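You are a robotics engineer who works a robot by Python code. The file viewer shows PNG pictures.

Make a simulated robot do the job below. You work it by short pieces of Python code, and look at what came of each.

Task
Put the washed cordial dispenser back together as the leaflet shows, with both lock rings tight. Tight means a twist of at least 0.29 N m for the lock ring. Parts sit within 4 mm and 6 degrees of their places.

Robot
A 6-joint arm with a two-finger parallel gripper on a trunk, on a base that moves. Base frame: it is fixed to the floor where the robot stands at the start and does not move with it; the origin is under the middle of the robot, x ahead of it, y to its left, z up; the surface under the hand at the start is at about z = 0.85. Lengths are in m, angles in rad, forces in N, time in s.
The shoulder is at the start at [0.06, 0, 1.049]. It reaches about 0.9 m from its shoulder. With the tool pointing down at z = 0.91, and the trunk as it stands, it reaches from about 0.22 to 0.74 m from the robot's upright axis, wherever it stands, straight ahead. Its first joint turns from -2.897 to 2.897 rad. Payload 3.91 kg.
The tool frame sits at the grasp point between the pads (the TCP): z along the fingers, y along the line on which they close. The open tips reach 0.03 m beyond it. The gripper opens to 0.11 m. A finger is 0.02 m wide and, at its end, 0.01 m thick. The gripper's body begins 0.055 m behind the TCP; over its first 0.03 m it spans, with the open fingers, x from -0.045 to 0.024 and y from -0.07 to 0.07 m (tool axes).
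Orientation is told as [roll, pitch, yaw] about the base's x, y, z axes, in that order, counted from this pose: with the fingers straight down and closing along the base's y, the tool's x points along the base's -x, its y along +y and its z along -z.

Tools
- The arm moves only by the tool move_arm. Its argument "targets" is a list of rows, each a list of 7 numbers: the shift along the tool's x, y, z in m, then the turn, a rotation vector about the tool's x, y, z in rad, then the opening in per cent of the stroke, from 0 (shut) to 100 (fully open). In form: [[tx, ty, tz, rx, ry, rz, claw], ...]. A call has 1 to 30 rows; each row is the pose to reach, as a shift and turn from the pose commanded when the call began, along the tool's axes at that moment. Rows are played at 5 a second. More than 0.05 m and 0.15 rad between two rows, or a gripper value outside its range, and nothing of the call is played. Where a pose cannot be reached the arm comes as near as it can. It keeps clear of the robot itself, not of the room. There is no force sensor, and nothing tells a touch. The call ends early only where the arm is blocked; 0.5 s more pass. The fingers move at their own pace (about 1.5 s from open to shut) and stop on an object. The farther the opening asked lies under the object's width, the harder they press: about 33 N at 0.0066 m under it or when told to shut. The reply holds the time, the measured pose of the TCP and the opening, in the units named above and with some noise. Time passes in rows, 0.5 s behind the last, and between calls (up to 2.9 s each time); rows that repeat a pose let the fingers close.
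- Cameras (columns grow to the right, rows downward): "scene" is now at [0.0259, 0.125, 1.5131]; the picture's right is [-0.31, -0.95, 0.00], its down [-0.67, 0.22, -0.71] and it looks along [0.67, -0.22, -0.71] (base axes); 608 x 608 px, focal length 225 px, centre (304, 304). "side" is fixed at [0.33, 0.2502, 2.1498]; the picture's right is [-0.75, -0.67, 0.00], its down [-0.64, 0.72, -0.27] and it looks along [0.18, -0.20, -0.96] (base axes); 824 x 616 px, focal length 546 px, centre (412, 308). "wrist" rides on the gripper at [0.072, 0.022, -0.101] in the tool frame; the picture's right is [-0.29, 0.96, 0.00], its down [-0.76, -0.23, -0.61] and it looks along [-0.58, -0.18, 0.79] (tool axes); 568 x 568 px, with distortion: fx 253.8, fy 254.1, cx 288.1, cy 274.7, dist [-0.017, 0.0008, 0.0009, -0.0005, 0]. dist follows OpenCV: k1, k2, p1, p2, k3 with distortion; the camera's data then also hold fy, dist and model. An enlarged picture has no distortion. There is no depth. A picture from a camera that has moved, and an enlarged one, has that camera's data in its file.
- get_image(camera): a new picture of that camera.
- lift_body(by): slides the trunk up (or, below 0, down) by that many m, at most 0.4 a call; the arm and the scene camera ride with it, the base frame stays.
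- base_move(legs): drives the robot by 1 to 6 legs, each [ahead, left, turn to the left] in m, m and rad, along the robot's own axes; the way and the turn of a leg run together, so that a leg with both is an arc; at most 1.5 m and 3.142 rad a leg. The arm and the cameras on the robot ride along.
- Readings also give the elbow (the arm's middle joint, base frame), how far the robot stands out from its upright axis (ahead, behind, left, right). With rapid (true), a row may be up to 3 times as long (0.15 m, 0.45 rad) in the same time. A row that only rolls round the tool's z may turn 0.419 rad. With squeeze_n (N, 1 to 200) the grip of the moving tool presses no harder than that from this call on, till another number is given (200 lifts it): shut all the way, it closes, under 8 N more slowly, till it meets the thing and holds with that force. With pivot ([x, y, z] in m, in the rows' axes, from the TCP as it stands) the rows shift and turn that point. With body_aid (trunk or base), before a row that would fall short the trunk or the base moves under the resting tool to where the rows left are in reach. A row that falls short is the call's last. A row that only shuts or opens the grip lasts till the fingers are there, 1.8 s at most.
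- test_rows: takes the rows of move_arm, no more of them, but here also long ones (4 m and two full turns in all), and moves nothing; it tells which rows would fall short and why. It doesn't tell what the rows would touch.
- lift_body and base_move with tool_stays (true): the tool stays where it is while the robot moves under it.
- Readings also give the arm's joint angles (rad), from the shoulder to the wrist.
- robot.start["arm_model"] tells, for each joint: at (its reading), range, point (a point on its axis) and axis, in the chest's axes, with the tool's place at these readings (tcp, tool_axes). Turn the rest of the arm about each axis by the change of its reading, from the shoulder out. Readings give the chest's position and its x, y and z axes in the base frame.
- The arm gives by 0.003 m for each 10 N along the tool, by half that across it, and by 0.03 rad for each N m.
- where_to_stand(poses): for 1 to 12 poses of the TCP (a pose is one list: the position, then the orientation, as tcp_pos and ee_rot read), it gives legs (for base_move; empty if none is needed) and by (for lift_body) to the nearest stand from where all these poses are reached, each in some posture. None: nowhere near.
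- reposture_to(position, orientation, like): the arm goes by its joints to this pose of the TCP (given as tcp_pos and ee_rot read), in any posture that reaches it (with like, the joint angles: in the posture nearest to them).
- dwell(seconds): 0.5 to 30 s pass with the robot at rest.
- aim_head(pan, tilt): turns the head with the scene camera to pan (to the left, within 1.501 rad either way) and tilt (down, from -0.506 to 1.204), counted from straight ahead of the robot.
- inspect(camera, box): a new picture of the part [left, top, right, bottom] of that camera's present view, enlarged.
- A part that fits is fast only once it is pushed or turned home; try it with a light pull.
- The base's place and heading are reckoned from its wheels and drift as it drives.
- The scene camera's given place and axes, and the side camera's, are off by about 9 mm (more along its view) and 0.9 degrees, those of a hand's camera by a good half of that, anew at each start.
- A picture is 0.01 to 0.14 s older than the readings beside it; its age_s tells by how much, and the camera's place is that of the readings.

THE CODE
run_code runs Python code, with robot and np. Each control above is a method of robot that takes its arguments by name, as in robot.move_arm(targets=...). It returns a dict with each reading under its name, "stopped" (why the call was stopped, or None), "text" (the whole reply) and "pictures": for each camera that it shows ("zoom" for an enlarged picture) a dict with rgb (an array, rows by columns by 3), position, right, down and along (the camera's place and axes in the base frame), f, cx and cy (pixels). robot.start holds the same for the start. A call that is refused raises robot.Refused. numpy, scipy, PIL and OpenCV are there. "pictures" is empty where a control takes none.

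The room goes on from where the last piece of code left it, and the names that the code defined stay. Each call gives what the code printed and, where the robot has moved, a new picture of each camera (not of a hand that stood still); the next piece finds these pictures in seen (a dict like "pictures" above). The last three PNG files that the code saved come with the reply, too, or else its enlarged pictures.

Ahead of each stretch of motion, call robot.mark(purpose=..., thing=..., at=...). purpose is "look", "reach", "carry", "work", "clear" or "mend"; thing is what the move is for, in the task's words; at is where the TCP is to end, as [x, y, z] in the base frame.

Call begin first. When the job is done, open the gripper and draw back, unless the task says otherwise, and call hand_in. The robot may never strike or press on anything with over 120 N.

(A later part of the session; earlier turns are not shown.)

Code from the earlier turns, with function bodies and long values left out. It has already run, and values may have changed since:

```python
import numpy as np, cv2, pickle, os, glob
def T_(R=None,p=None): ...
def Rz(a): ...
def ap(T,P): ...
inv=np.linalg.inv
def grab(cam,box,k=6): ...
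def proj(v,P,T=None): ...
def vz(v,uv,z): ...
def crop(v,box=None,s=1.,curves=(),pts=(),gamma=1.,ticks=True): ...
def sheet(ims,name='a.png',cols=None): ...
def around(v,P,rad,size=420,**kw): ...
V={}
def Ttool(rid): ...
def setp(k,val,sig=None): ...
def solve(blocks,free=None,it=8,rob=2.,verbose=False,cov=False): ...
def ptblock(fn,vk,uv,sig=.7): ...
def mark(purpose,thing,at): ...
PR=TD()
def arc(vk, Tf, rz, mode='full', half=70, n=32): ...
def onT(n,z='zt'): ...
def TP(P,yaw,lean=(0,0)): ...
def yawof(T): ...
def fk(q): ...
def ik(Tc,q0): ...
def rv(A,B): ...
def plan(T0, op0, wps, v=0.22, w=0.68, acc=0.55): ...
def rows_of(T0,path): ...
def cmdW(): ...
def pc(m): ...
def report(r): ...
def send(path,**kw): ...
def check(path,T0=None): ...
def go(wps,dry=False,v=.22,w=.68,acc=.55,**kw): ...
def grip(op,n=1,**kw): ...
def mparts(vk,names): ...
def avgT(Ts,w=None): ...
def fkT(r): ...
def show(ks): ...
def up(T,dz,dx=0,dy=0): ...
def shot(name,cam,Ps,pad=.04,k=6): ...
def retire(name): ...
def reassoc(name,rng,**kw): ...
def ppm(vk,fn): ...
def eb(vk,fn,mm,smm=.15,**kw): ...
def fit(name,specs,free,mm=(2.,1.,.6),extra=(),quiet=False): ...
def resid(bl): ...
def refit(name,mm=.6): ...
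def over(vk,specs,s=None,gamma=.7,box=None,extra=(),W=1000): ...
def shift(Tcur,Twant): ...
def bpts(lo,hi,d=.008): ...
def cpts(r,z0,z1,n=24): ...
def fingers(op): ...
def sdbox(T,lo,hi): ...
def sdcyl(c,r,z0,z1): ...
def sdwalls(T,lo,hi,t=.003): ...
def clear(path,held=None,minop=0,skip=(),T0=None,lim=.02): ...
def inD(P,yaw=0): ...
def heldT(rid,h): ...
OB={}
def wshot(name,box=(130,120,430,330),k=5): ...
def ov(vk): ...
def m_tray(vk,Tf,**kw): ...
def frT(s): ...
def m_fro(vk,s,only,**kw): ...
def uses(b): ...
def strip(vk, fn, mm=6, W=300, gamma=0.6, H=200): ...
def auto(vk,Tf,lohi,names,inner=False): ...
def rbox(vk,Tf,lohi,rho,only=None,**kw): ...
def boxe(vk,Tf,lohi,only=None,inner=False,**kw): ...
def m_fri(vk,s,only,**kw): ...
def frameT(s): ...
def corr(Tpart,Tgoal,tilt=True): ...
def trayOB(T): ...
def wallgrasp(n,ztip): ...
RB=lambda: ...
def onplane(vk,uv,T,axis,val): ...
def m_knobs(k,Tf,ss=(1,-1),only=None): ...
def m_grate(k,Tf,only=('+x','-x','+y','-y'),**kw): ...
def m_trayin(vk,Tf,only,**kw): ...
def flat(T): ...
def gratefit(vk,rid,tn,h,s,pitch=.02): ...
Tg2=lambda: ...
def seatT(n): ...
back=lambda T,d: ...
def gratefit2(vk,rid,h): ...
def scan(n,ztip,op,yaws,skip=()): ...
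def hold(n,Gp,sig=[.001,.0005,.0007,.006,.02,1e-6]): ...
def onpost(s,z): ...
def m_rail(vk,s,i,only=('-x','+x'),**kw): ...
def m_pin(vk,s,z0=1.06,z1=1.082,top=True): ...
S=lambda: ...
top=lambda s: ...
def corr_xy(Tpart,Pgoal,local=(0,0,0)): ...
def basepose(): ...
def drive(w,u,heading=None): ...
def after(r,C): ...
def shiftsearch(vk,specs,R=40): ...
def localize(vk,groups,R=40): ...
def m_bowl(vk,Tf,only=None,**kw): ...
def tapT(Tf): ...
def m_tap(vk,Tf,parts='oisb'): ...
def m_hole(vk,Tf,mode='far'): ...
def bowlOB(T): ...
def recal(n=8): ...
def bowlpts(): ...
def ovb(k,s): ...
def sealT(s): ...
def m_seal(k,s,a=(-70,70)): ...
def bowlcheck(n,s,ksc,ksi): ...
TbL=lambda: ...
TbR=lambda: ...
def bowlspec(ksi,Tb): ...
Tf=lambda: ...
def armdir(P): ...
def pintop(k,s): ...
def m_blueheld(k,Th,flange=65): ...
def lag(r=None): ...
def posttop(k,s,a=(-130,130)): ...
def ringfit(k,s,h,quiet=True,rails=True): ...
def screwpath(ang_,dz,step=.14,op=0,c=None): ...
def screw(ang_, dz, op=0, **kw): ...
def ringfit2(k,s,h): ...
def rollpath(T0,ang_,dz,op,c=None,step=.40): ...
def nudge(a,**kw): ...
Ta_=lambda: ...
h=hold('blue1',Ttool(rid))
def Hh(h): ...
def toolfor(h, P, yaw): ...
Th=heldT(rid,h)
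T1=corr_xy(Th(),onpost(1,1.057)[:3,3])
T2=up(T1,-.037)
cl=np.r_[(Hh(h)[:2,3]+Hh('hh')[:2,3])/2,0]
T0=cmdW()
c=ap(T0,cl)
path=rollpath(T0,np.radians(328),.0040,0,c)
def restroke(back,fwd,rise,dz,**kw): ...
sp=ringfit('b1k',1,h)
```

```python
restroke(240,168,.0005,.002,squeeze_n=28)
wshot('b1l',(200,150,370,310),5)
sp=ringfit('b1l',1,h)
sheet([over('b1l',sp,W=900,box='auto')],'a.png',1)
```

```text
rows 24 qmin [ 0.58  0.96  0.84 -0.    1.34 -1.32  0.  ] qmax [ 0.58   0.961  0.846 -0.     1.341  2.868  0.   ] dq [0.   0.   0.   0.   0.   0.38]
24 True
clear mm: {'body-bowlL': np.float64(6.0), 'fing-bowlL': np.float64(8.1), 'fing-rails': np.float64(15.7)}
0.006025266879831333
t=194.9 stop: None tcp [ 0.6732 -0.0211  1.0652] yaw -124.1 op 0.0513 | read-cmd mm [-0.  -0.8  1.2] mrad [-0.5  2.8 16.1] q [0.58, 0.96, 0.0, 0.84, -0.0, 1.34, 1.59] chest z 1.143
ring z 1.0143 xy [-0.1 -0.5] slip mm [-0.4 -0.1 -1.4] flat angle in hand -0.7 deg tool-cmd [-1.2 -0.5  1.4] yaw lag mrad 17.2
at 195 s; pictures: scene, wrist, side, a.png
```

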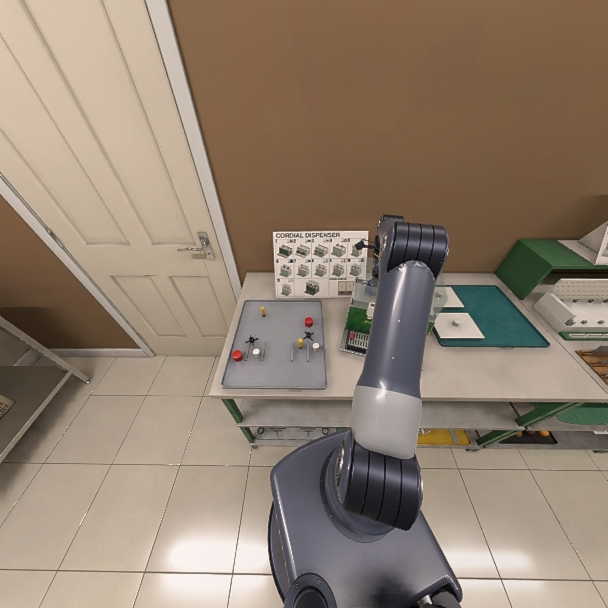

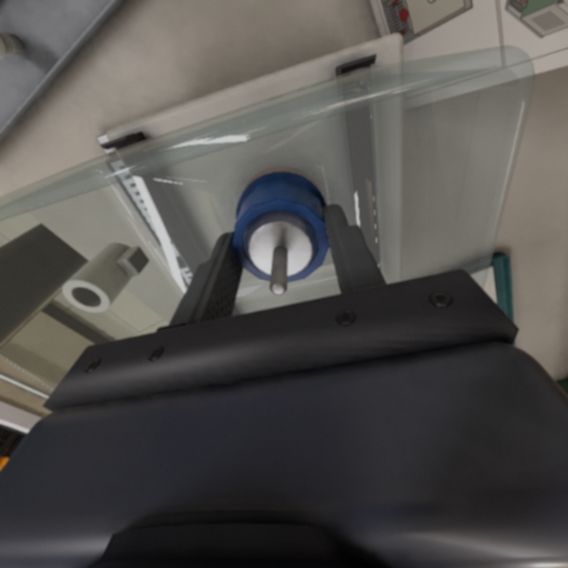

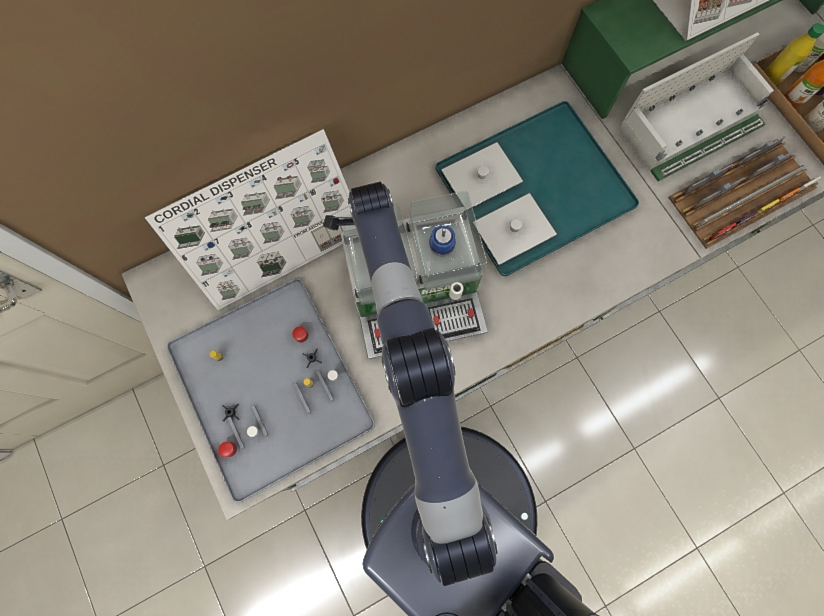

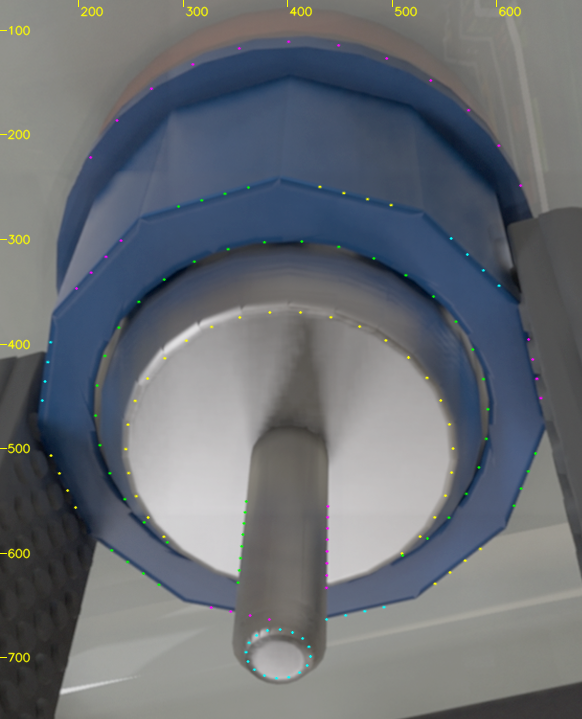

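```python
def nudge(a,**kw):
    T0=cmdW();c=ap(T0,cl);n=int(np.ceil(abs(a)/.1))
    return send([(T_(Rz(-a*u),c-Rz(-a*u)@c)@T0,0) for u in np.arange(1,n+1)/n],**kw)
nudge(.11)
wshot('b1m',(200,150,370,310),5)
sp=ringfit('b1m',1,h)
sheet([over('b1m',sp,W=900,box='auto')],'a.png',1)
```

```text
t=195.6 stop: None tcp [ 0.6733 -0.0211  1.0652] yaw -130.2 op 0.0513 | read-cmd mm [ 0.  -0.8  1.2] mrad [-0.9  3.5 20.1] q [0.58, 0.96, 0.0, 0.84, -0.0, 1.34, 1.7] chest z 1.143
ring z 1.0142 xy [-0.1 -0.3] slip mm [-0.6 -0.1 -1.4] flat angle in hand 0.3 deg tool-cmd [-1.3 -0.5  1.2] yaw lag mrad 20.9
at 196 s; pictures: scene, wrist, side, a.png
```

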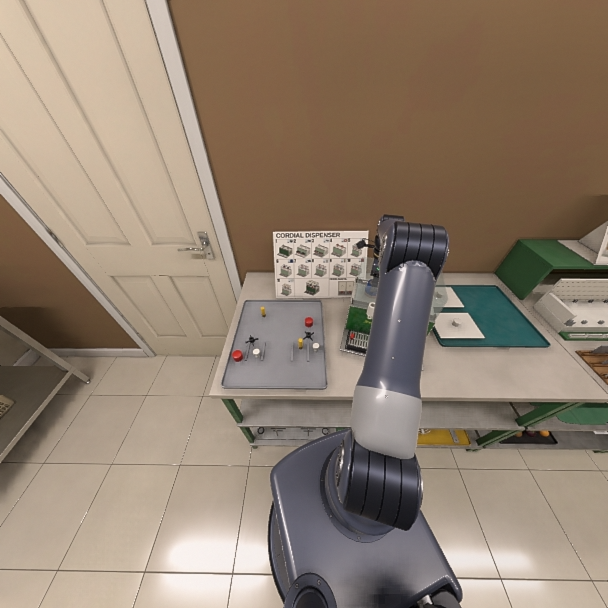

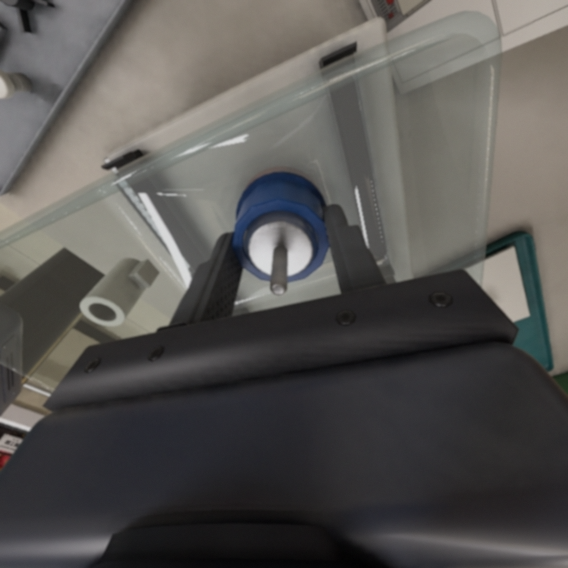

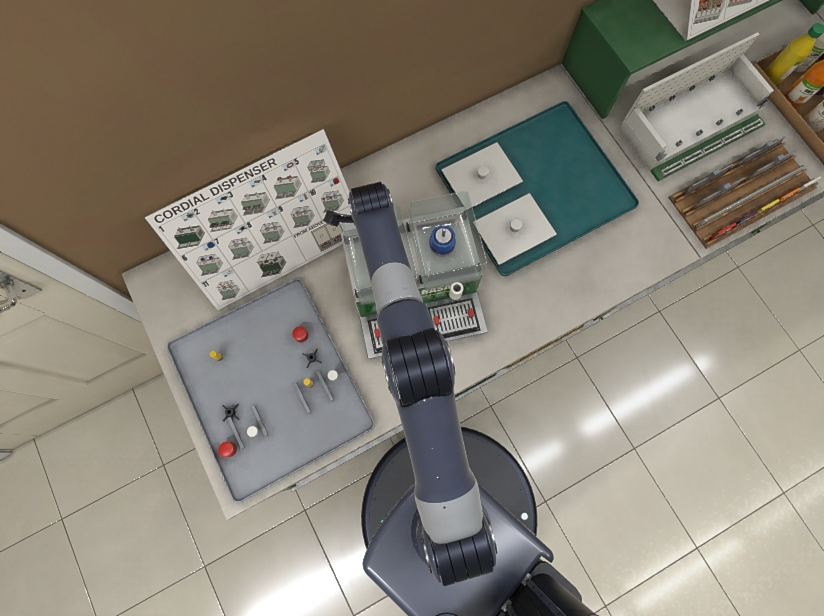

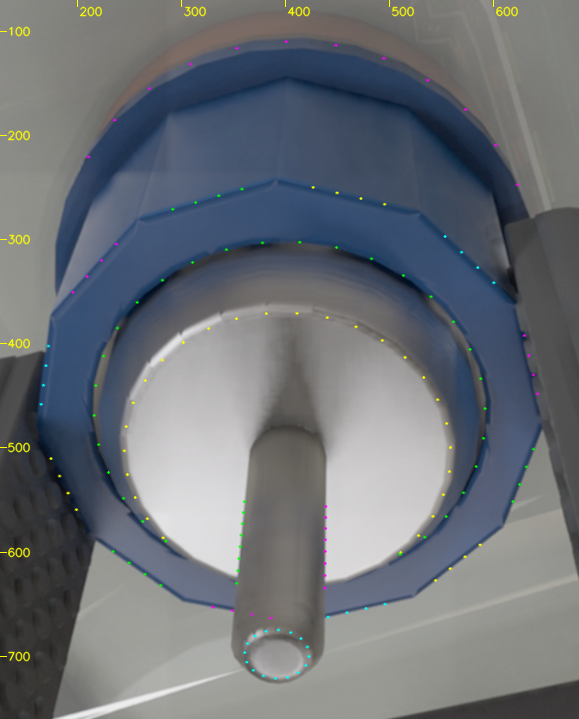

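```python
print(PR['s_imp'],PR['imp1'],PR['imp2'],PR['s_wh'],PR['s_yel'],PR['s_red'])
print([ (k_,V[k_].get('cam'),V[k_].get('rid')) for k_ in V if V[k_].get('cam')!='wrist'][:60])
def seesP(v,P,m=30):
    uv=proj(v,np.array(P));H_,W_=v['rgb'].shape[:2] if 'rgb' in v else v['img'].shape[:2]
    return m<uv[0]<W_-m and m<uv[1]<H_-m
print(V['i1a'].keys())
for n in['imp1','imp2']:
    P=[*PR[n][:2],.865];print(n,[(k_,V[k_].get('cam')) for k_ in V if seesP(V[k_],P)])
```

```text
[0.0099 0.0044 0.0178] [0.7079 0.463  0.    ] [ 0.6578  0.2433 -0.    ] [0.0117 0.0338 0.0267 0.008 ] [0.0077 0.0516] [0.0172 0.0265]
[('side0', 'side', 0), ('scene0', 'scene', 0), ('scene0b', 'scene', 0), ('scene1', 'scene', 2), ('side1', 'side', 2), ('side3', 'side', 3), ('scene3', 'scene', 3), ('scene5', 'scene', 6), ('side5', 'side', 6), ('scene7', 'scene', 9), ('side7', 'side', 9), ('side10', 'side', 15), ('scene12', 'scene', 19), ('side12', 'side', 19), ('scene21', 'scene', 34), ('side23', 'side', 37), ('scene24', 'scene', 41), ('side24', 'side', 41), ('scene25', 'scene', 42), ('scene25b', 'scene', 42), ('scene26', 'scene', 43), ('scene26b', 'scene', 43), ('side27', 'side', 45), ('scene29', 'scene', 48), ('side29', 'side', 48), ('scene30', 'scene', 49), ('side30', 'side', 49), ('scene31', 'scene', 51), ('side31', 'side', 51), ('scene32', 'scene', 54), ('side32', 'side', 54), ('scene33', 'scene', 55), ('side33', 'side', 55), ('scene34', 'scene', 58), ('side34', 'side', 58), ('sc_b2', 'scene', 78), ('sd_b2', 'side', 78)]
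dict_keys(['cam', 'rgb', 'f', 'cx', 'cy', 'Tn', 'rid'])
imp1 [('side0', 'side'), ('scene0', 'scene'), ('scene1', 'scene'), ('wrist1', 'wrist'), ('scene3', 'scene'), ('w7', 'wrist'), ('w10', 'wrist'), ('scene24', 'scene'), ('scene34', 'scene'), ('w34', 'wrist'), ('b1a', 'wrist'), ('i1a', 'wrist')]
imp2 [('side0', 'side'), ('scene0', 'scene'), ('wrist0', 'wrist'), ('scene1', 'scene'), ('wrist1', 'wrist'), ('side1', 'side'), ('w3', 'wrist'), ('side3', 'side'), ('scene3', 'scene'), ('w10', 'wrist'), ('w16', 'wrist'), ('scene24', 'scene'), ('scene34', 'scene'), ('w34', 'wrist'), ('w40', 'wrist'), ('b1h', 'wrist')]
at 196 s; pictures: none, as the robot has not moved
```

```python
ims=[]
for n,ks in[('imp1',['i1a','w34','w10','scene34','scene24','side0']),('imp2',['w3','w16','w34','w40','scene34','side3'])]:
    for k_ in ks: ims.append(around(V[k_],np.array([*PR[n][:2],.862]),.04,size=330,gamma=.55))
sheet(ims,'a.png',6)
```

```text
at 196 s; pictures: a.png
```

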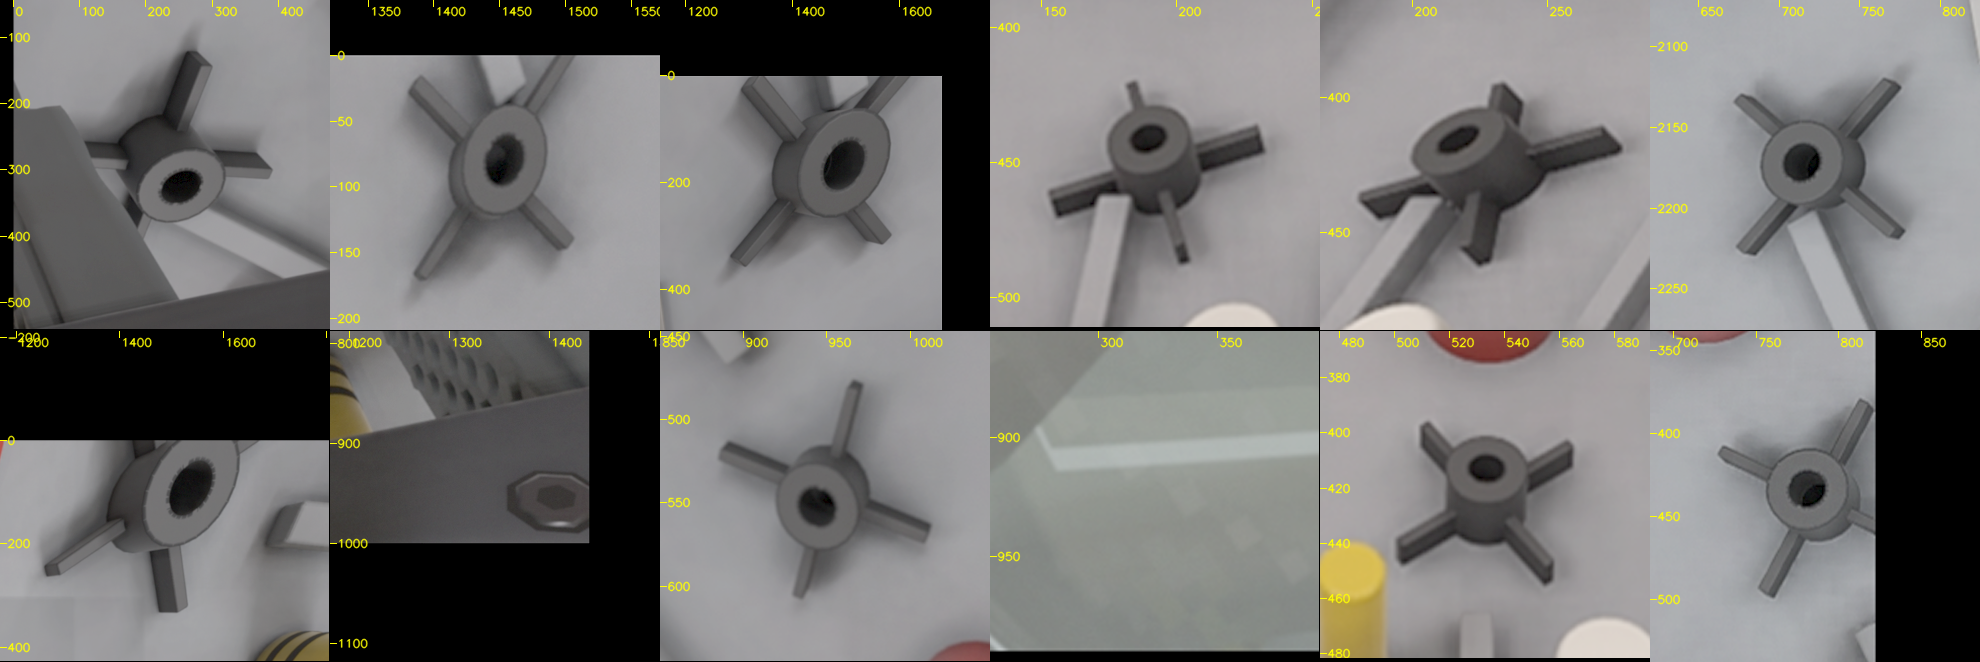

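```python
x=arc('i1a',onT('imp1'),lambda:(.01,.0178));print(type(x),len(x),x[0],x[1]().shape)
def blades(vk,Tf,an,which=range(4),sides=(1,-1),end=True):
    o=[]
    for i in which:
        Tb=lambda i=i:Tf()@T_(Rz(PR[an][0]+i*np.pi/2))
        for s in sides:
            o.append((vk,lambda Tb=Tb,s=s:ap(Tb(),np.c_[np.linspace(.0135,PR['s_bl'][0]-.001,7),np.full(7,s*PR['s_bl'][1]),np.full(7,PR['s_bl'][2])])))
        if end: o.append((vk,lambda Tb=Tb:ap(Tb(),np.c_[np.full(3,PR['s_bl'][0]),np.linspace(-.0008,.0008,3),np.full(3,PR['s_bl'][2])])))
    return o
# rough angles from blade tips
zt=PR['zt'][0]
for n,k_,uvs in[('imp1','i1a',[(287,132),(378,287)]),('imp2','w34',[(968,478),(887,515),(1012,570),(934,605)])]:
    for uv in uvs:
        P=vz(V[k_],np.array(uv,float),zt+.008);d=P[:2]-PR[n][:2];print(n,np.round(np.hypot(*d),4),np.round(np.degrees(np.arctan2(d[1],d[0]))%90,1))
```

```text
<class 'tuple'> 2 i1a (32, 3)
imp1 0.0271 6.0
imp1 0.0232 11.0
imp2 0.0273 15.6
imp2 0.0258 11.8
imp2 0.0266 18.3
imp2 0.0251 17.7
at 196 s; pictures: none, as the robot has not moved
```

```python
setp('s_bl',[.0265,.0013,.008],[.002,.0005,.003]);setp('a_imp1',[np.radians(7)],.2);setp('a_imp2',[np.radians(16)],.2)
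sp=[]
for k_ in['side0','scene34','w34','w10']: sp+=blades(k_,onT('imp1'),'a_imp1',end=False)
sp+=blades('i1a',onT('imp1'),'a_imp1',which=(2,3))
for k_ in['side0','scene34','w34','side3']: sp+=blades(k_,onT('imp2'),'a_imp2',end=False)
ims=[]
for n,ks in[('imp1',['i1a','w34','w10','scene34','side0']),('imp2',['w3','w34','scene34','side3','side0'])]:
    for k_ in ks: ims.append(around(V[k_],np.array([*PR[n][:2],.862]),.036,size=400,gamma=.55,curves=[s[1]() for s in blades(k_,onT(n),'a_'+n)]))
sheet(ims,'a.png',5)
```

```text
at 196 s; pictures: none, as the robot has not moved
```

```python
print(len(ims),[type(i) for i in ims][:2]);sheet(ims,'b.png',5)
import os;print(os.path.getsize('b.png'))
```

```text
10 [<class 'numpy.ndarray'>, <class 'numpy.ndarray'>]
1181860
at 196 s; pictures: none, as the robot has not moved
```

```python
print(os.getcwd());sheet(ims[:5],'a.png',5);sheet(ims[5:],'c.png',5);print(os.path.getsize('a.png'),os.path.getsize('c.png'))
```

```text
/workdir/runs/start0
633980 547433
at 196 s; pictures: c.png
```

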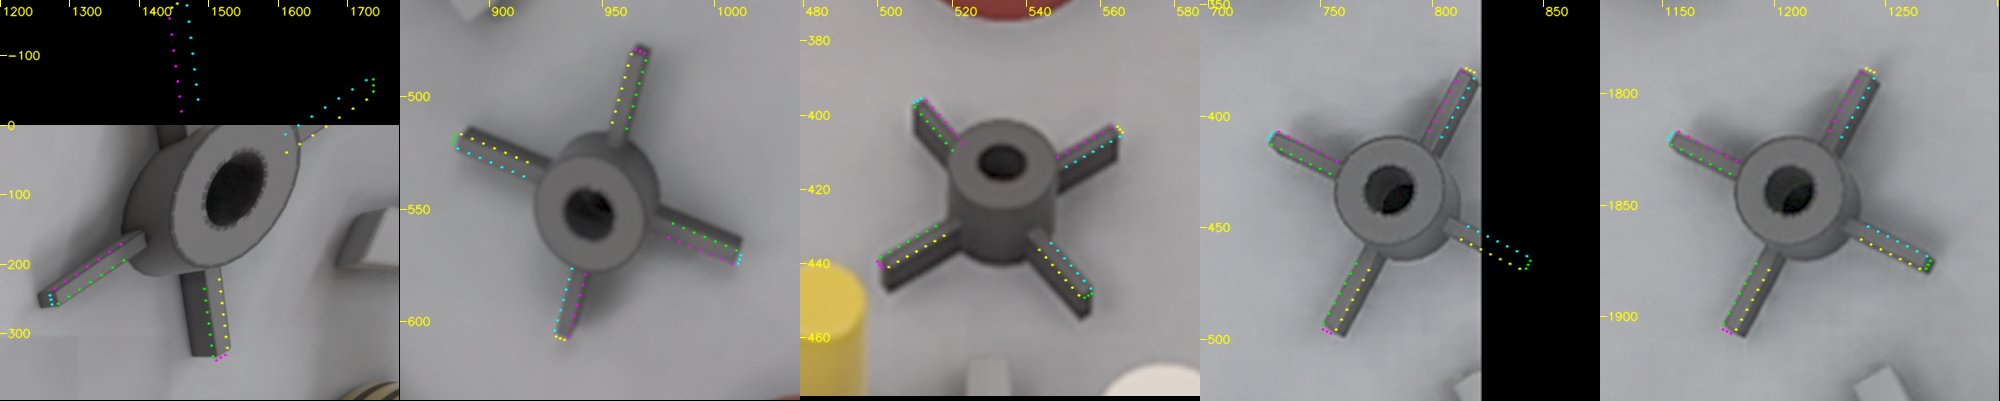

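```python
v=grab('side',(170,190,260,310),6);v2=grab('side',(250,150,360,270),6)
v3=grab('scene',(272,258,362,298),6)
sheet([crop(v,s=1.3,ticks=False),crop(v2,s=1.3,ticks=False)],'d1.png',2)
sheet([crop(v3,s=3,ticks=False)],'d2.png',1)
```

```text
at 196 s; pictures: d2.png
```

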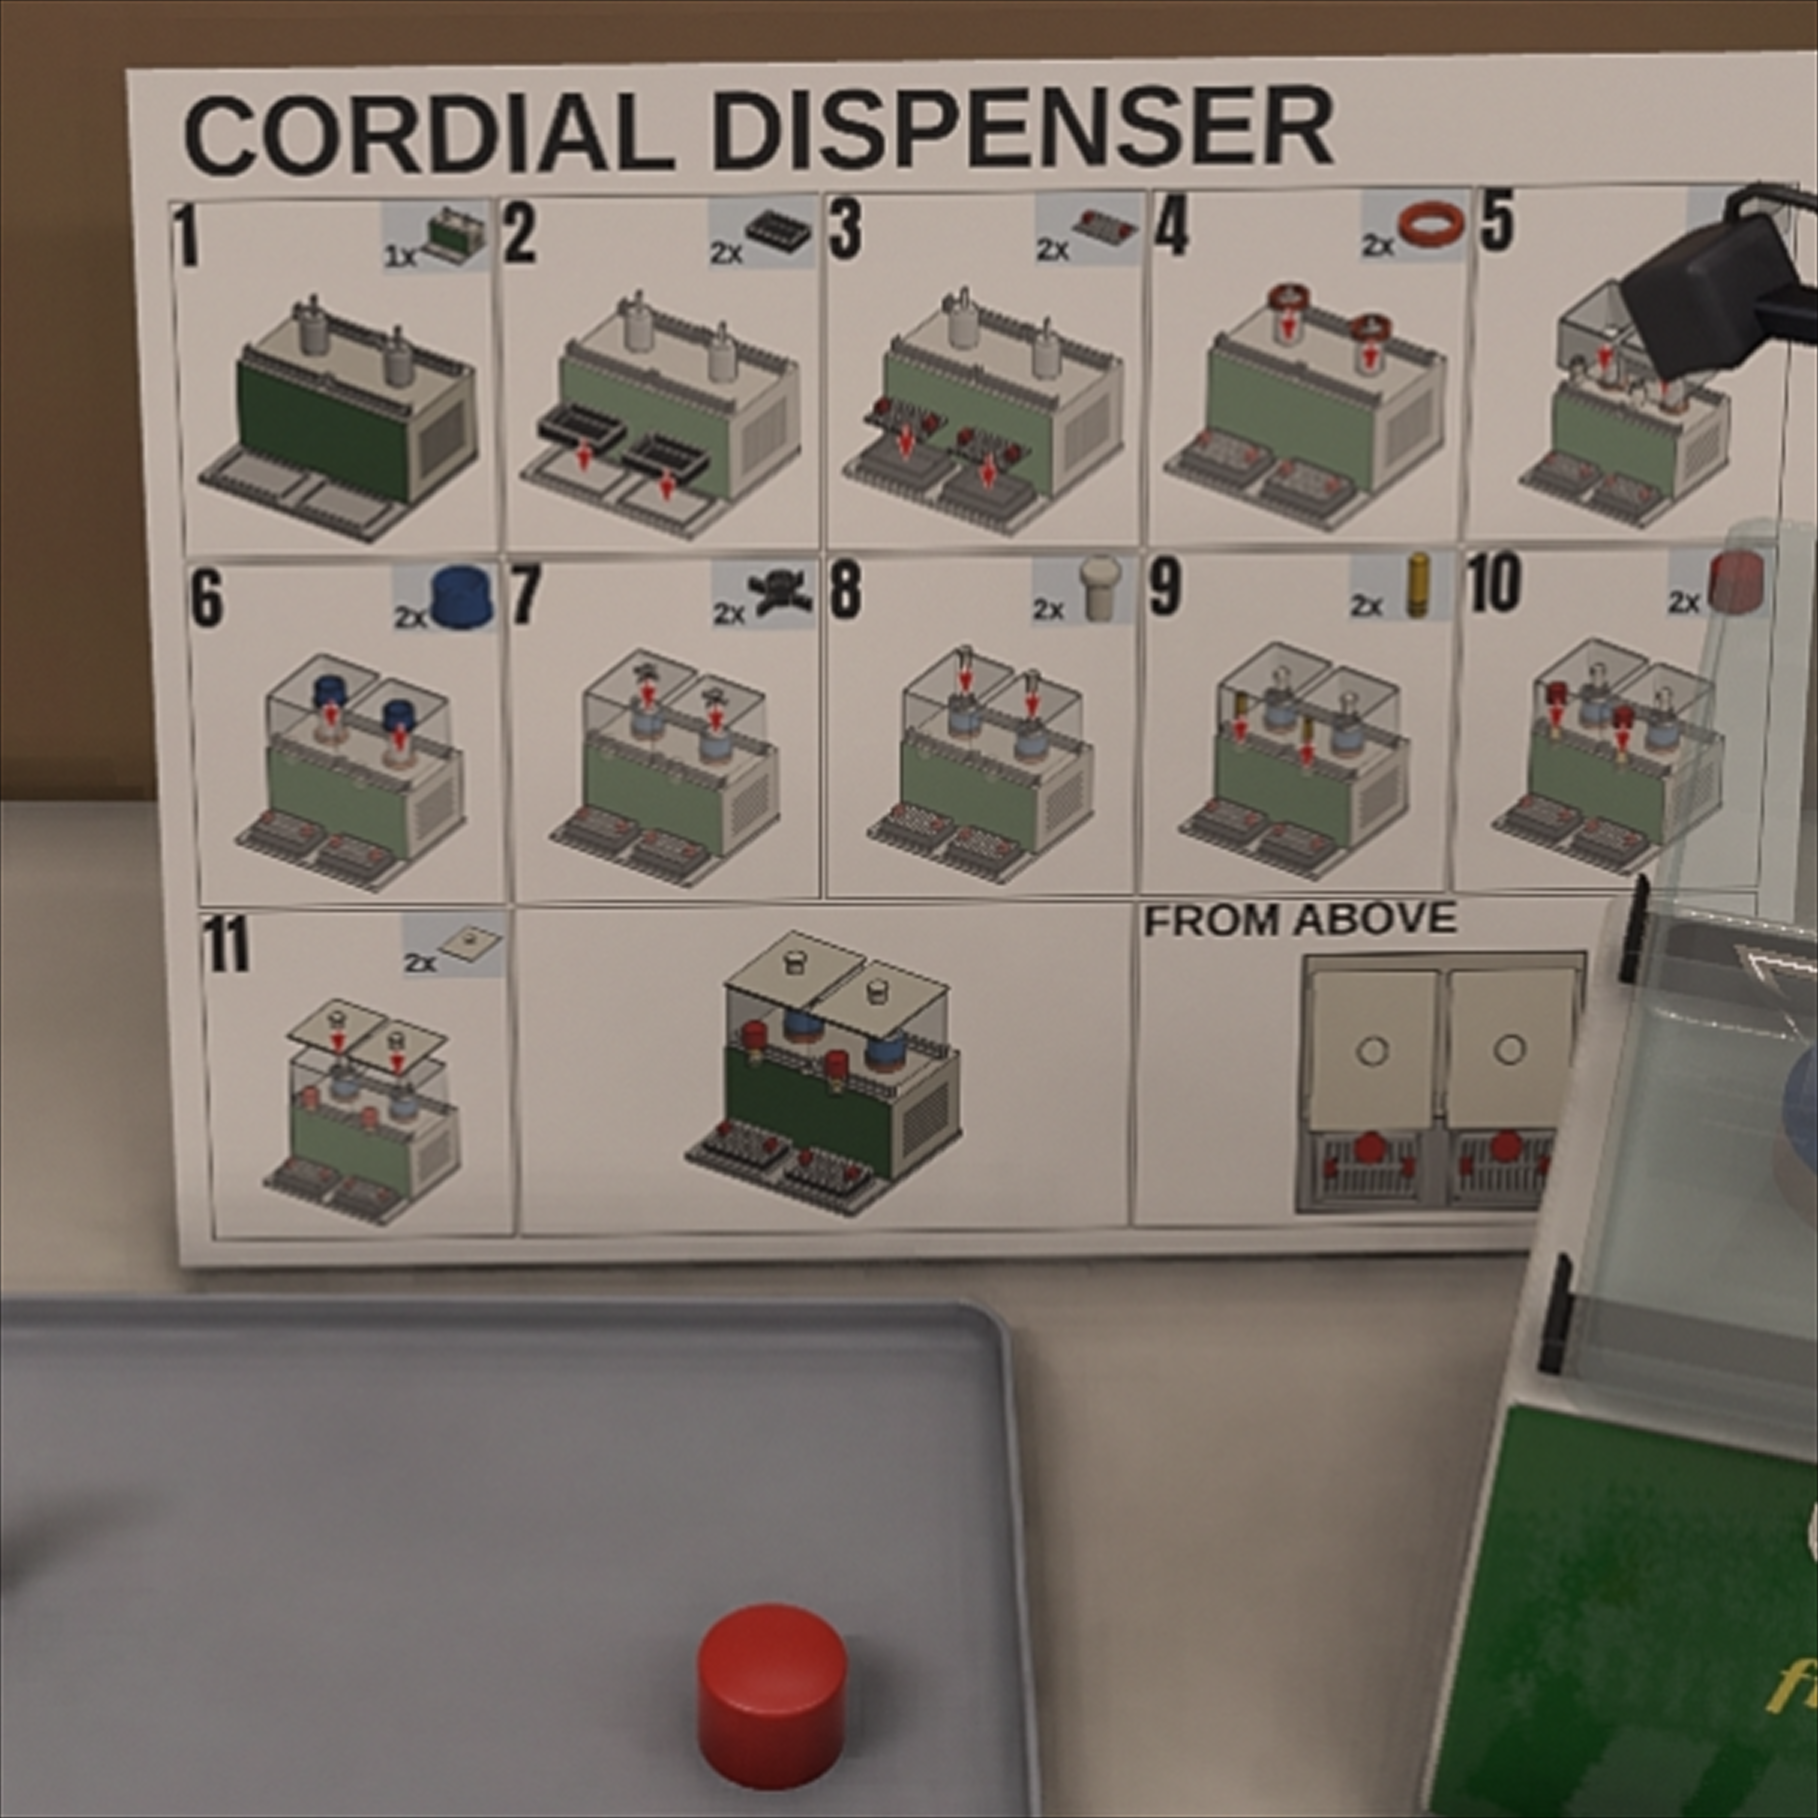

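```python
def checkparts(k,names):
    shot(k,'scene',np.array([[*PR[n][:2],z] for n in names for z in(.85,.91)]),.035)
    for n in names: print(n,shiftsearch(k,mparts(k,[n]),12),end=' | ')
    print()
    return over(k,mparts(k,names),W=1100)
names=['imp1','imp2','wh1','wh2','yel1','yel2','red1','red2']
im=checkparts('sc_p1',names)
PR['a_imp2'][0]=np.radians(15.5);PR['a_imp1'][0]=np.radians(8)
OB['blueL']=sdcyl(onpost(1,0)[:3,3],.027,1.0135,1.0485)
zt=PR['zt'][0];opI=pc(.036)
Gi=TP([*PR['imp2'][:2],zt+.040],PR['a_imp2'][0]+np.radians(45-180))
Tc=cmdW();op=pc(.066);Ta=up(Tc,1.168-Tc[2,3])
wps=[dict(T=up(Tc,.035),op=op,r=.01),dict(T=Ta,op=pc(.05),r=.02),dict(T=TP([.668,.10,1.17],yawof(Gi)),op=opI,r=.05),dict(T=up(Gi,.09),op=opI,r=.04),dict(T=Gi,op=opI,v=.15)]
path=plan(Tc,op,wps);print(len(path));print(check(path));print(clear(path,None,0,skip=('postL','pinL','blueL','imp2')))
print(np.round([np.r_[p[0][:3,3],np.degrees(yawof(p[0])),p[1]] for p in path],3))
sheet([im],'e.png',1)
```

```text
imp1 [ 0. -1.] | imp2 [ 0. -1.] | wh1 [ 0. -1.] | wh2 [ 0. -1.] | yel1 [ 0. -1.] | yel2 [ 0. -2.] | red1 [ 0. -1.] | red2 [0. 0.] | 
15
rows 15 qmin [ 0.13  0.69  0.7  -0.    0.74  1.69  0.  ] qmax [ 0.578  0.993  1.412 -0.     1.545  1.963  0.   ] dq [0.07 0.07 0.12 0.   0.11 0.06]
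True
clear mm: {'fing-bar3': np.float64(6.5), 'fing-bowlL': np.float64(8.8), 'fing-table': np.float64(10.0), 'body-bowlL': np.float64(10.3), 'fing-red2': np.float64(13.1)}
0.006497895402739479
[[   0.673   -0.02     1.075 -131.309   60.   ]
 [   0.673   -0.02     1.107 -131.309   58.321]
 [   0.673   -0.02     1.15  -131.309   49.147]
 [   0.672    0.013    1.169 -128.084   41.979]
 [   0.67     0.056    1.169 -123.815   37.378]
 [   0.668    0.098    1.159 -119.5     32.727]
 [   0.666    0.13     1.131 -119.5     32.727]
 [   0.664    0.157    1.096 -119.5     32.727]
 [   0.662    0.184    1.062 -119.5     32.727]
 [   0.66     0.21     1.028 -119.5     32.727]
 [   0.658    0.233    0.992 -119.5     32.727]
 [   0.658    0.242    0.963 -119.5     32.727]
 [   0.658    0.243    0.933 -119.5     32.727]
 [   0.658    0.243    0.905 -119.5     32.727]
 [   0.658    0.243    0.895 -119.5     32.727]]
at 196 s; pictures: e.png
```

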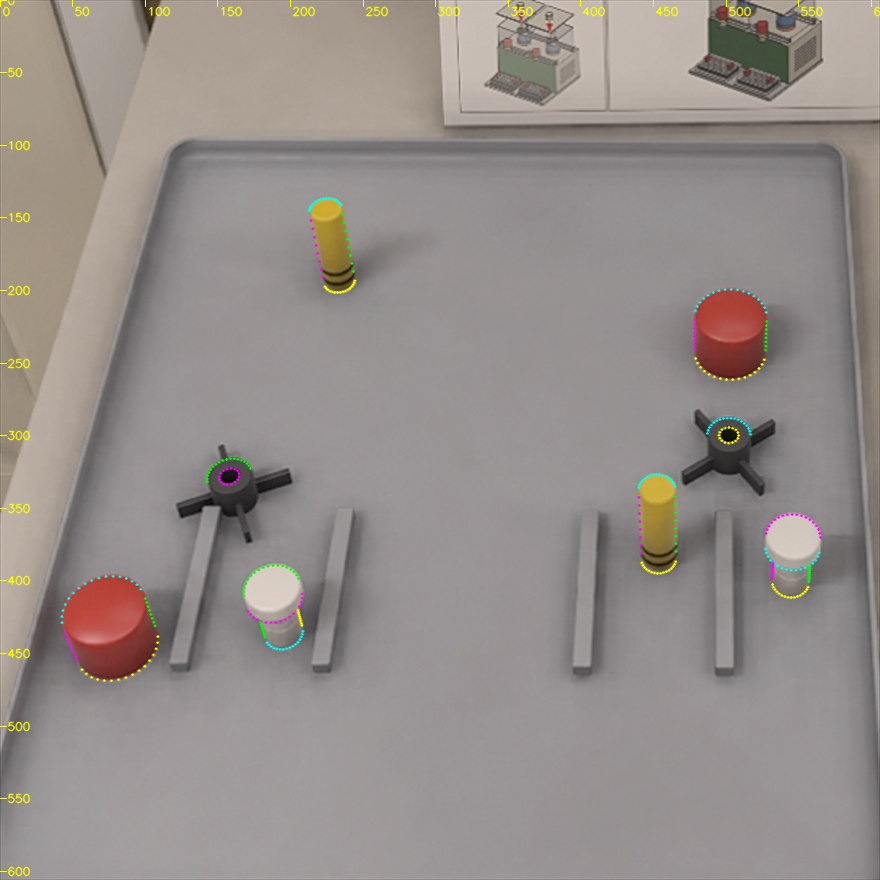

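```python
mark('clear','blue lock ring (left bowl)',Ta[:3,3])
grip(op,squeeze_n=200)
mark('reach','black impeller',Gi[:3,3])
go(wps)
k='i2a';wshot(k,(200,130,370,300),5);rid=V[k]['rid']
sp=mparts(k,['imp2']);print(shiftsearch(k,sp,30))
sheet([over(k,sp+blades(k,onT('imp2'),'a_imp2'),W=900)],'a.png',1)
```

```text
t=196.1 stop: None tcp [ 0.6736 -0.0207  1.0626] yaw -131.0 op 0.0663 | read-cmd mm [ 0.3 -0.4 -1.4] mrad [-1.   4.9  6.1] q [0.58, 0.96, 0.0, 0.84, -0.0, 1.34, 1.72] chest z 1.143
rows 15 qmin [ 0.13  0.69  0.7  -0.    0.74  1.69  0.  ] qmax [0.579 0.992 1.413 0.    1.545 1.962 0.   ] dq [0.07 0.07 0.12 0.   0.11 0.06]
t=199.7 stop: None tcp [0.657  0.2437 0.8921] yaw -119.8 op 0.0364 | read-cmd mm [-0.7  0.4 -2.4] mrad [-6.2  1.3 -5. ] q [0.13, 1.0, 0.0, 1.4, -0.01, 0.74, 1.97] chest z 1.144
[ 6. -1.]
at 200 s; pictures: scene, wrist, side, a.png
```

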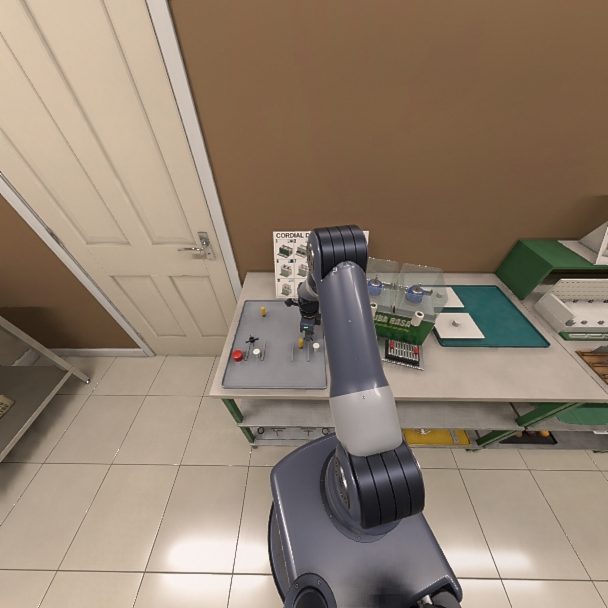

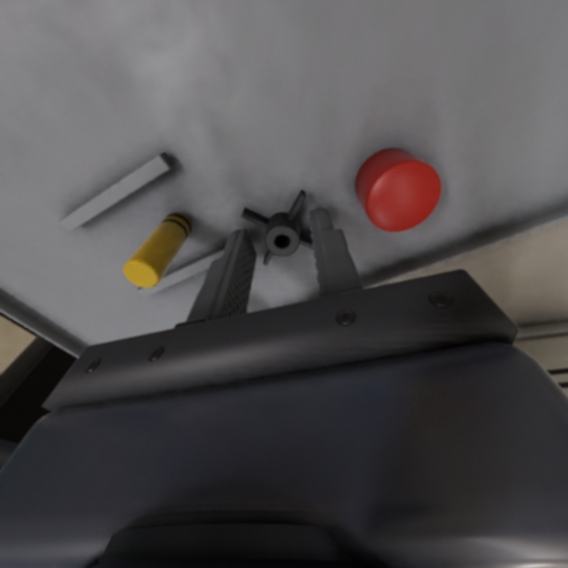

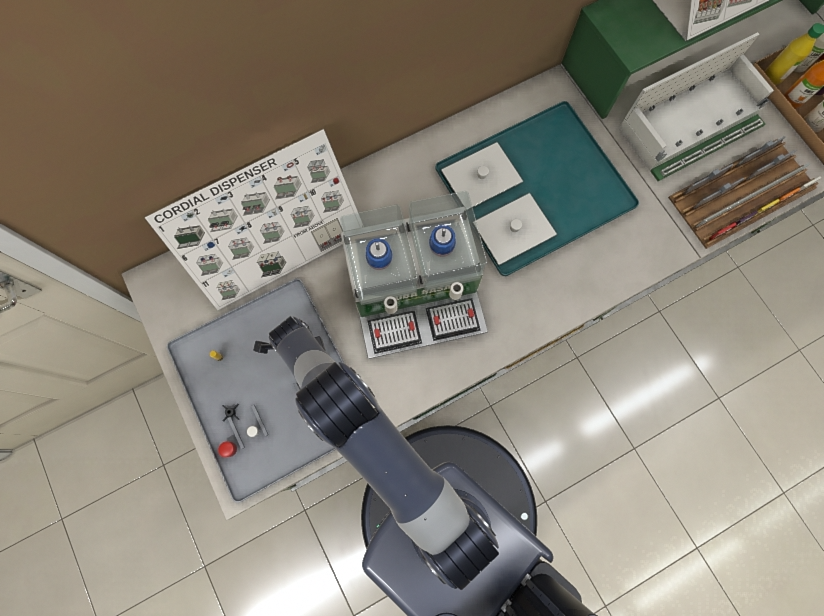

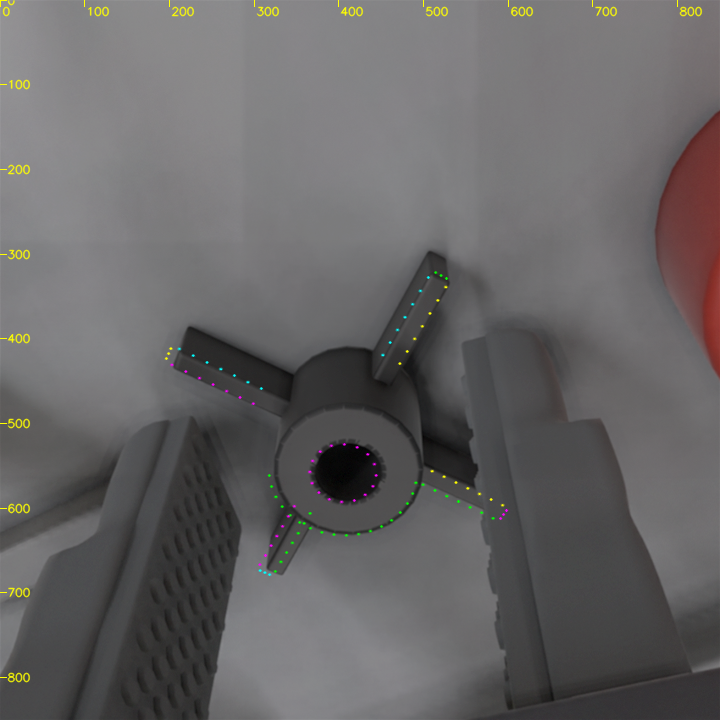

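```python
c=np.array([*PR['imp2'][:2],zt+.0178]);solve([ptblock(lambda:c,k,proj(V[k],c)+[6,-1],1.5)],['t%d'%rid])
wshot('i2a2',(110,140,460,300),4)
spp=mparts(k,['imp2'])+mparts('i2a2',['red2','yel2'])
fit(None,spp,['t%d'%rid],mm=(1,.5))
print('imp in tool',np.round((inv(Ttool(rid))@onT('imp2')())[:3,3]*1e3,1),'tool-cmd',np.round((Ttool(rid)[:3,3]-cmdW()[:3,3])*1e3,1))
sheet([over('i2a2',mparts('i2a2',['red2','yel2','imp2']),W=1300)],'a.png',1)
```

```text
None {'t88': [-0.0002, -0.0007, 0.0006, -0.0008, -0.0005, 0.0015]} sd {'t88': [0.1, 0.1, 0.1, 1.1, 1.1, 0.8]}
    res(0.1mm) {'i2a': '0 -1', 'i2a2': '0 -1 -1 2 -1 2 0 3'}
imp in tool [ 0.5  0.6 37.7] tool-cmd [-0.8  0.1 -2.3]
at 200 s; pictures: a.png
```

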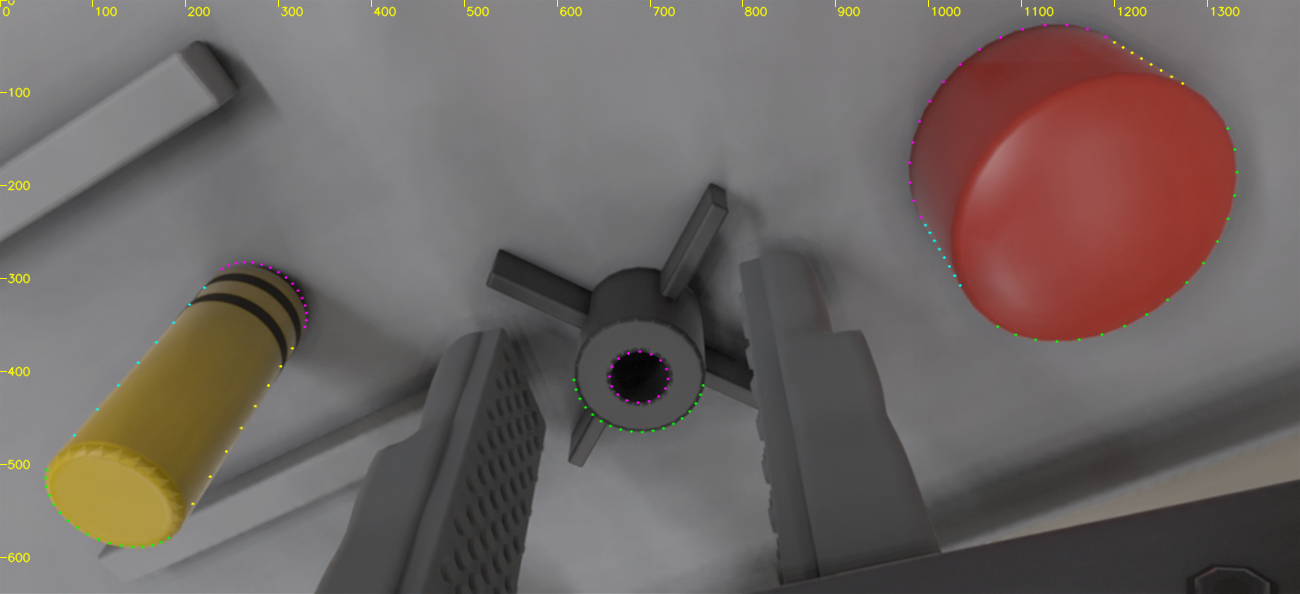

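```python
G=up(cmdW(),.0018)
send([(G,pc(.030)),(G,0)],squeeze_n=20)
def m_imp(k,Th,an=None):
    S=lambda:PR['s_imp']
    return [arc(k,Th,lambda:(S()[1],S()[2]),n=20),arc(k,Th,lambda:(S()[0],S()[2]),'far',45),arc(k,Th,lambda:(S()[0],S()[2]),'near',45),arc(k,Th,lambda:(S()[0],0),'near',30)]
k='i2g';wshot(k,(220,160,350,290),6);rid=V[k]['rid']
h=hold('imp2',Ttool(rid),[.001,.001,.001,.006,.02,1e-6]);Th=heldT(rid,h)
setp('ai',[PR['a_imp2'][0]-yawof(Ttool(rid))],.1)
sp=m_imp(k,Th)
print(shiftsearch(k,sp,20))
fit(None,sp,[h],mm=(1.,.5));print(np.round(Hh(h)[:3,3]*1e3,1))
sheet([over(k,sp+blades(k,Th,'ai'),W=900)],'a.png',1)
```

```text
t=200.7 stop: None tcp [0.6573 0.246  0.8955] yaw -119.3 op 0.019 | read-cmd mm [-0.4  2.7 -0.8] mrad [-4.8  1.6  3. ] q [0.13, 0.99, 0.0, 1.4, -0.01, 0.74, 1.97] chest z 1.144
[-8. -4.]
None {'h_imp2': [-0.001, -0.0006, 0.0002, 0.0012, 0.0191, -0.0]} sd {'h_imp2': [0.3, 0.2, 0.5, 5.8, 8.6, 0.0]}
    res(0.1mm) {'i2g': '-1 0 3 0'}
[ 0.4 -0.  41. ]
at 201 s; pictures: scene, wrist, side, a.png
```

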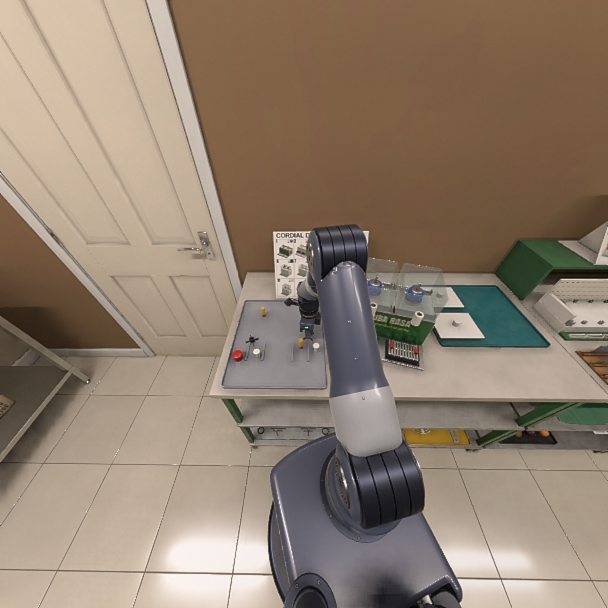

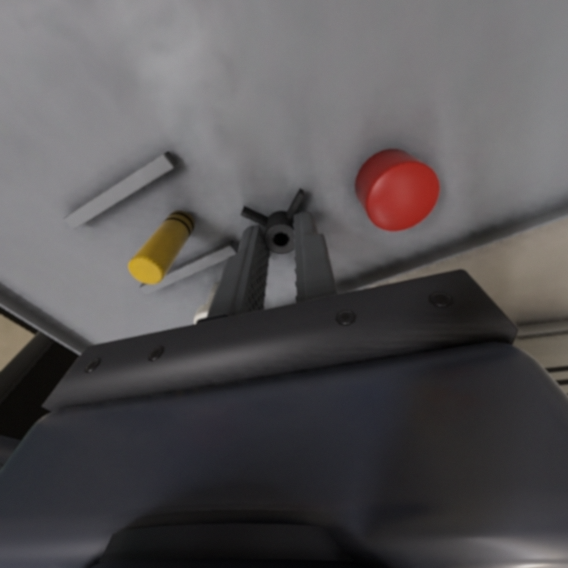

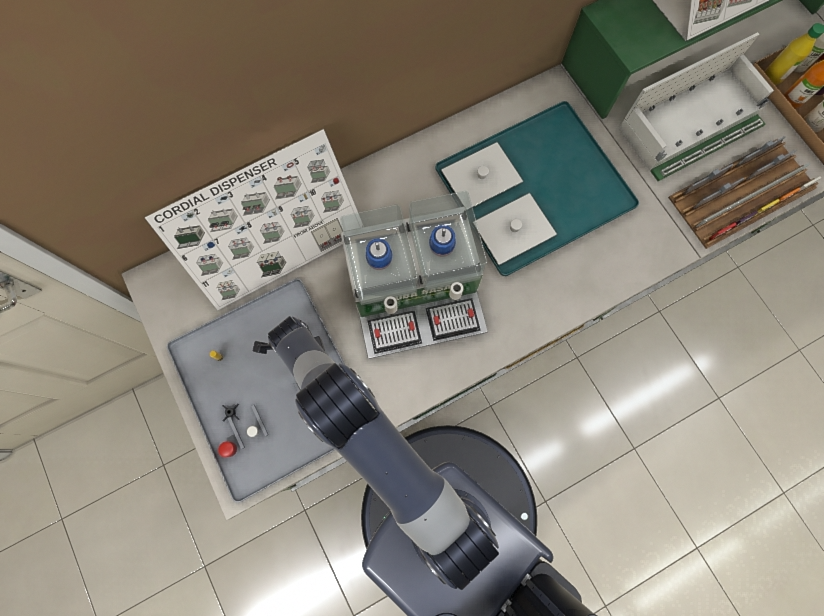

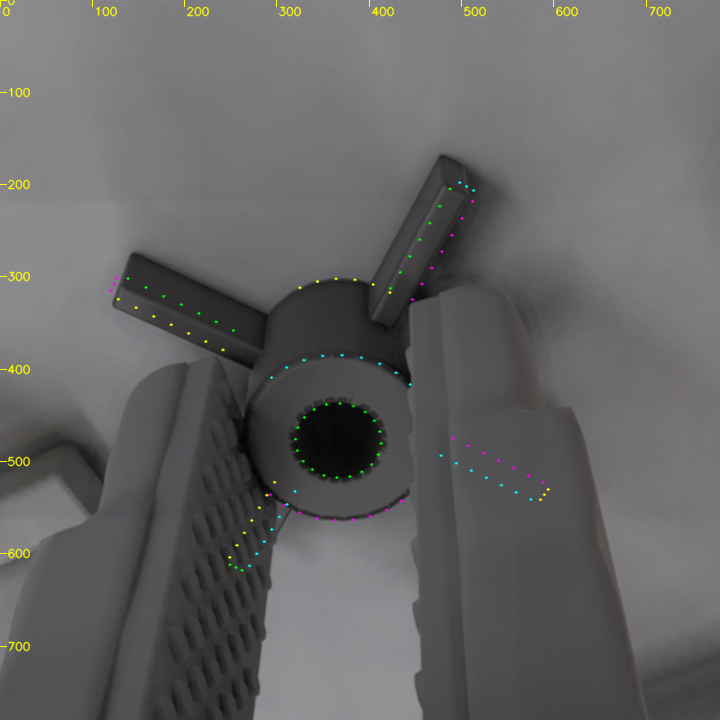

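```python
setp(h,np.zeros(6),[.001,.001,.001,.004,.004,1e-6])
fit(None,sp,[h],mm=(1.,.5))
def visblades(k,Th,an):
    # the two blades on the camera's side
    c=inv(Th())@np.r_[V[k]['Tn'][:3,3],1];a=np.arctan2(c[1],c[0])
    i=np.argsort([-np.cos(PR[an][0]+j*np.pi/2-a) for j in range(4)])[:2];return blades(k,Th,an,which=list(i))
best=[]
a0=PR['ai'][0];bl=visblades(k,Th,'ai')
import itertools
PR['ai'][0]=a0+np.radians(2.5)
fit(None,bl,['ai'],mm=(.7,.4));print(np.degrees(PR['ai'][0]-a0),np.degrees(PR['ai'][0]),np.round(Hh(h)[:3,3]*1e3,1))
sheet([over(k,sp+bl,W=900)],'a.png',1)
yD=PR['D'][2]
def yawnear(y,ref,per): return ref+((y-ref+per/2)%per-per/2)
yP=yawnear(yD-PR['ai'][0],np.radians(-80),np.pi/2);print(np.degrees(yP))
Hv=toolfor(h,onpost(-1,1.0855+.008)[:3,3],yP);Tc=cmdW()
impP=ap(Hh(h),np.vstack([cpts(.027,0,.008),cpts(.01,.008,.018)]))
wps=[dict(T=up(Tc,.10),op=0,r=.05),dict(T=TP([.64,.10,1.172],np.radians(-100)),op=0,r=.05),dict(T=up(Hv,1.172-Hv[2,3]),op=0,r=.02),dict(T=Hv,op=0,v=.15)]
path=plan(Tc,0,wps);print(len(path));print(check(path));print(clear(path,impP,.02))
```

```text
None {'h_imp2': [-0.0009, -0.0004, 0.0005, 0.0005, 0.0025, -0.0]} sd {'h_imp2': [0.3, 0.2, 0.5, 3.9, 3.7, 0.0]}
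    res(0.1mm) {'i2g': '-1 0 2 -1'}
None {'ai': [2.3968]} sd {'ai': [3.0]}
    res(0.1mm) {'i2g': '-3 -1 -3 1 1 -3'}
2.5917787185903007 137.32804633306313 [ 0.4  0.1 40.6]
-82.3662721067518
16
rows 16 qmin [0.13 0.62 0.61 0.   0.76 0.62 0.  ] qmax [0.823 0.966 1.414 0.001 1.617 1.959 0.   ] dq [0.08 0.08 0.13 0.   0.09 0.14]
True
clear mm: {'held-bowlL': np.float64(2.4), 'held-table': np.float64(4.7), 'held-bar3': np.float64(8.6), 'fing-bowlL': np.float64(13.3), 'fing-table': np.float64(15.4), 'held-bowlR': np.float64(15.4), 'held-pinR': np.float64(15.9), 'fing-bar3': np.float64(15.9), 'fing-pinR': np.float64(18.5), 'held-red2': np.float64(19.4)}
0.002374628794033856
at 201 s; pictures: a.png
```

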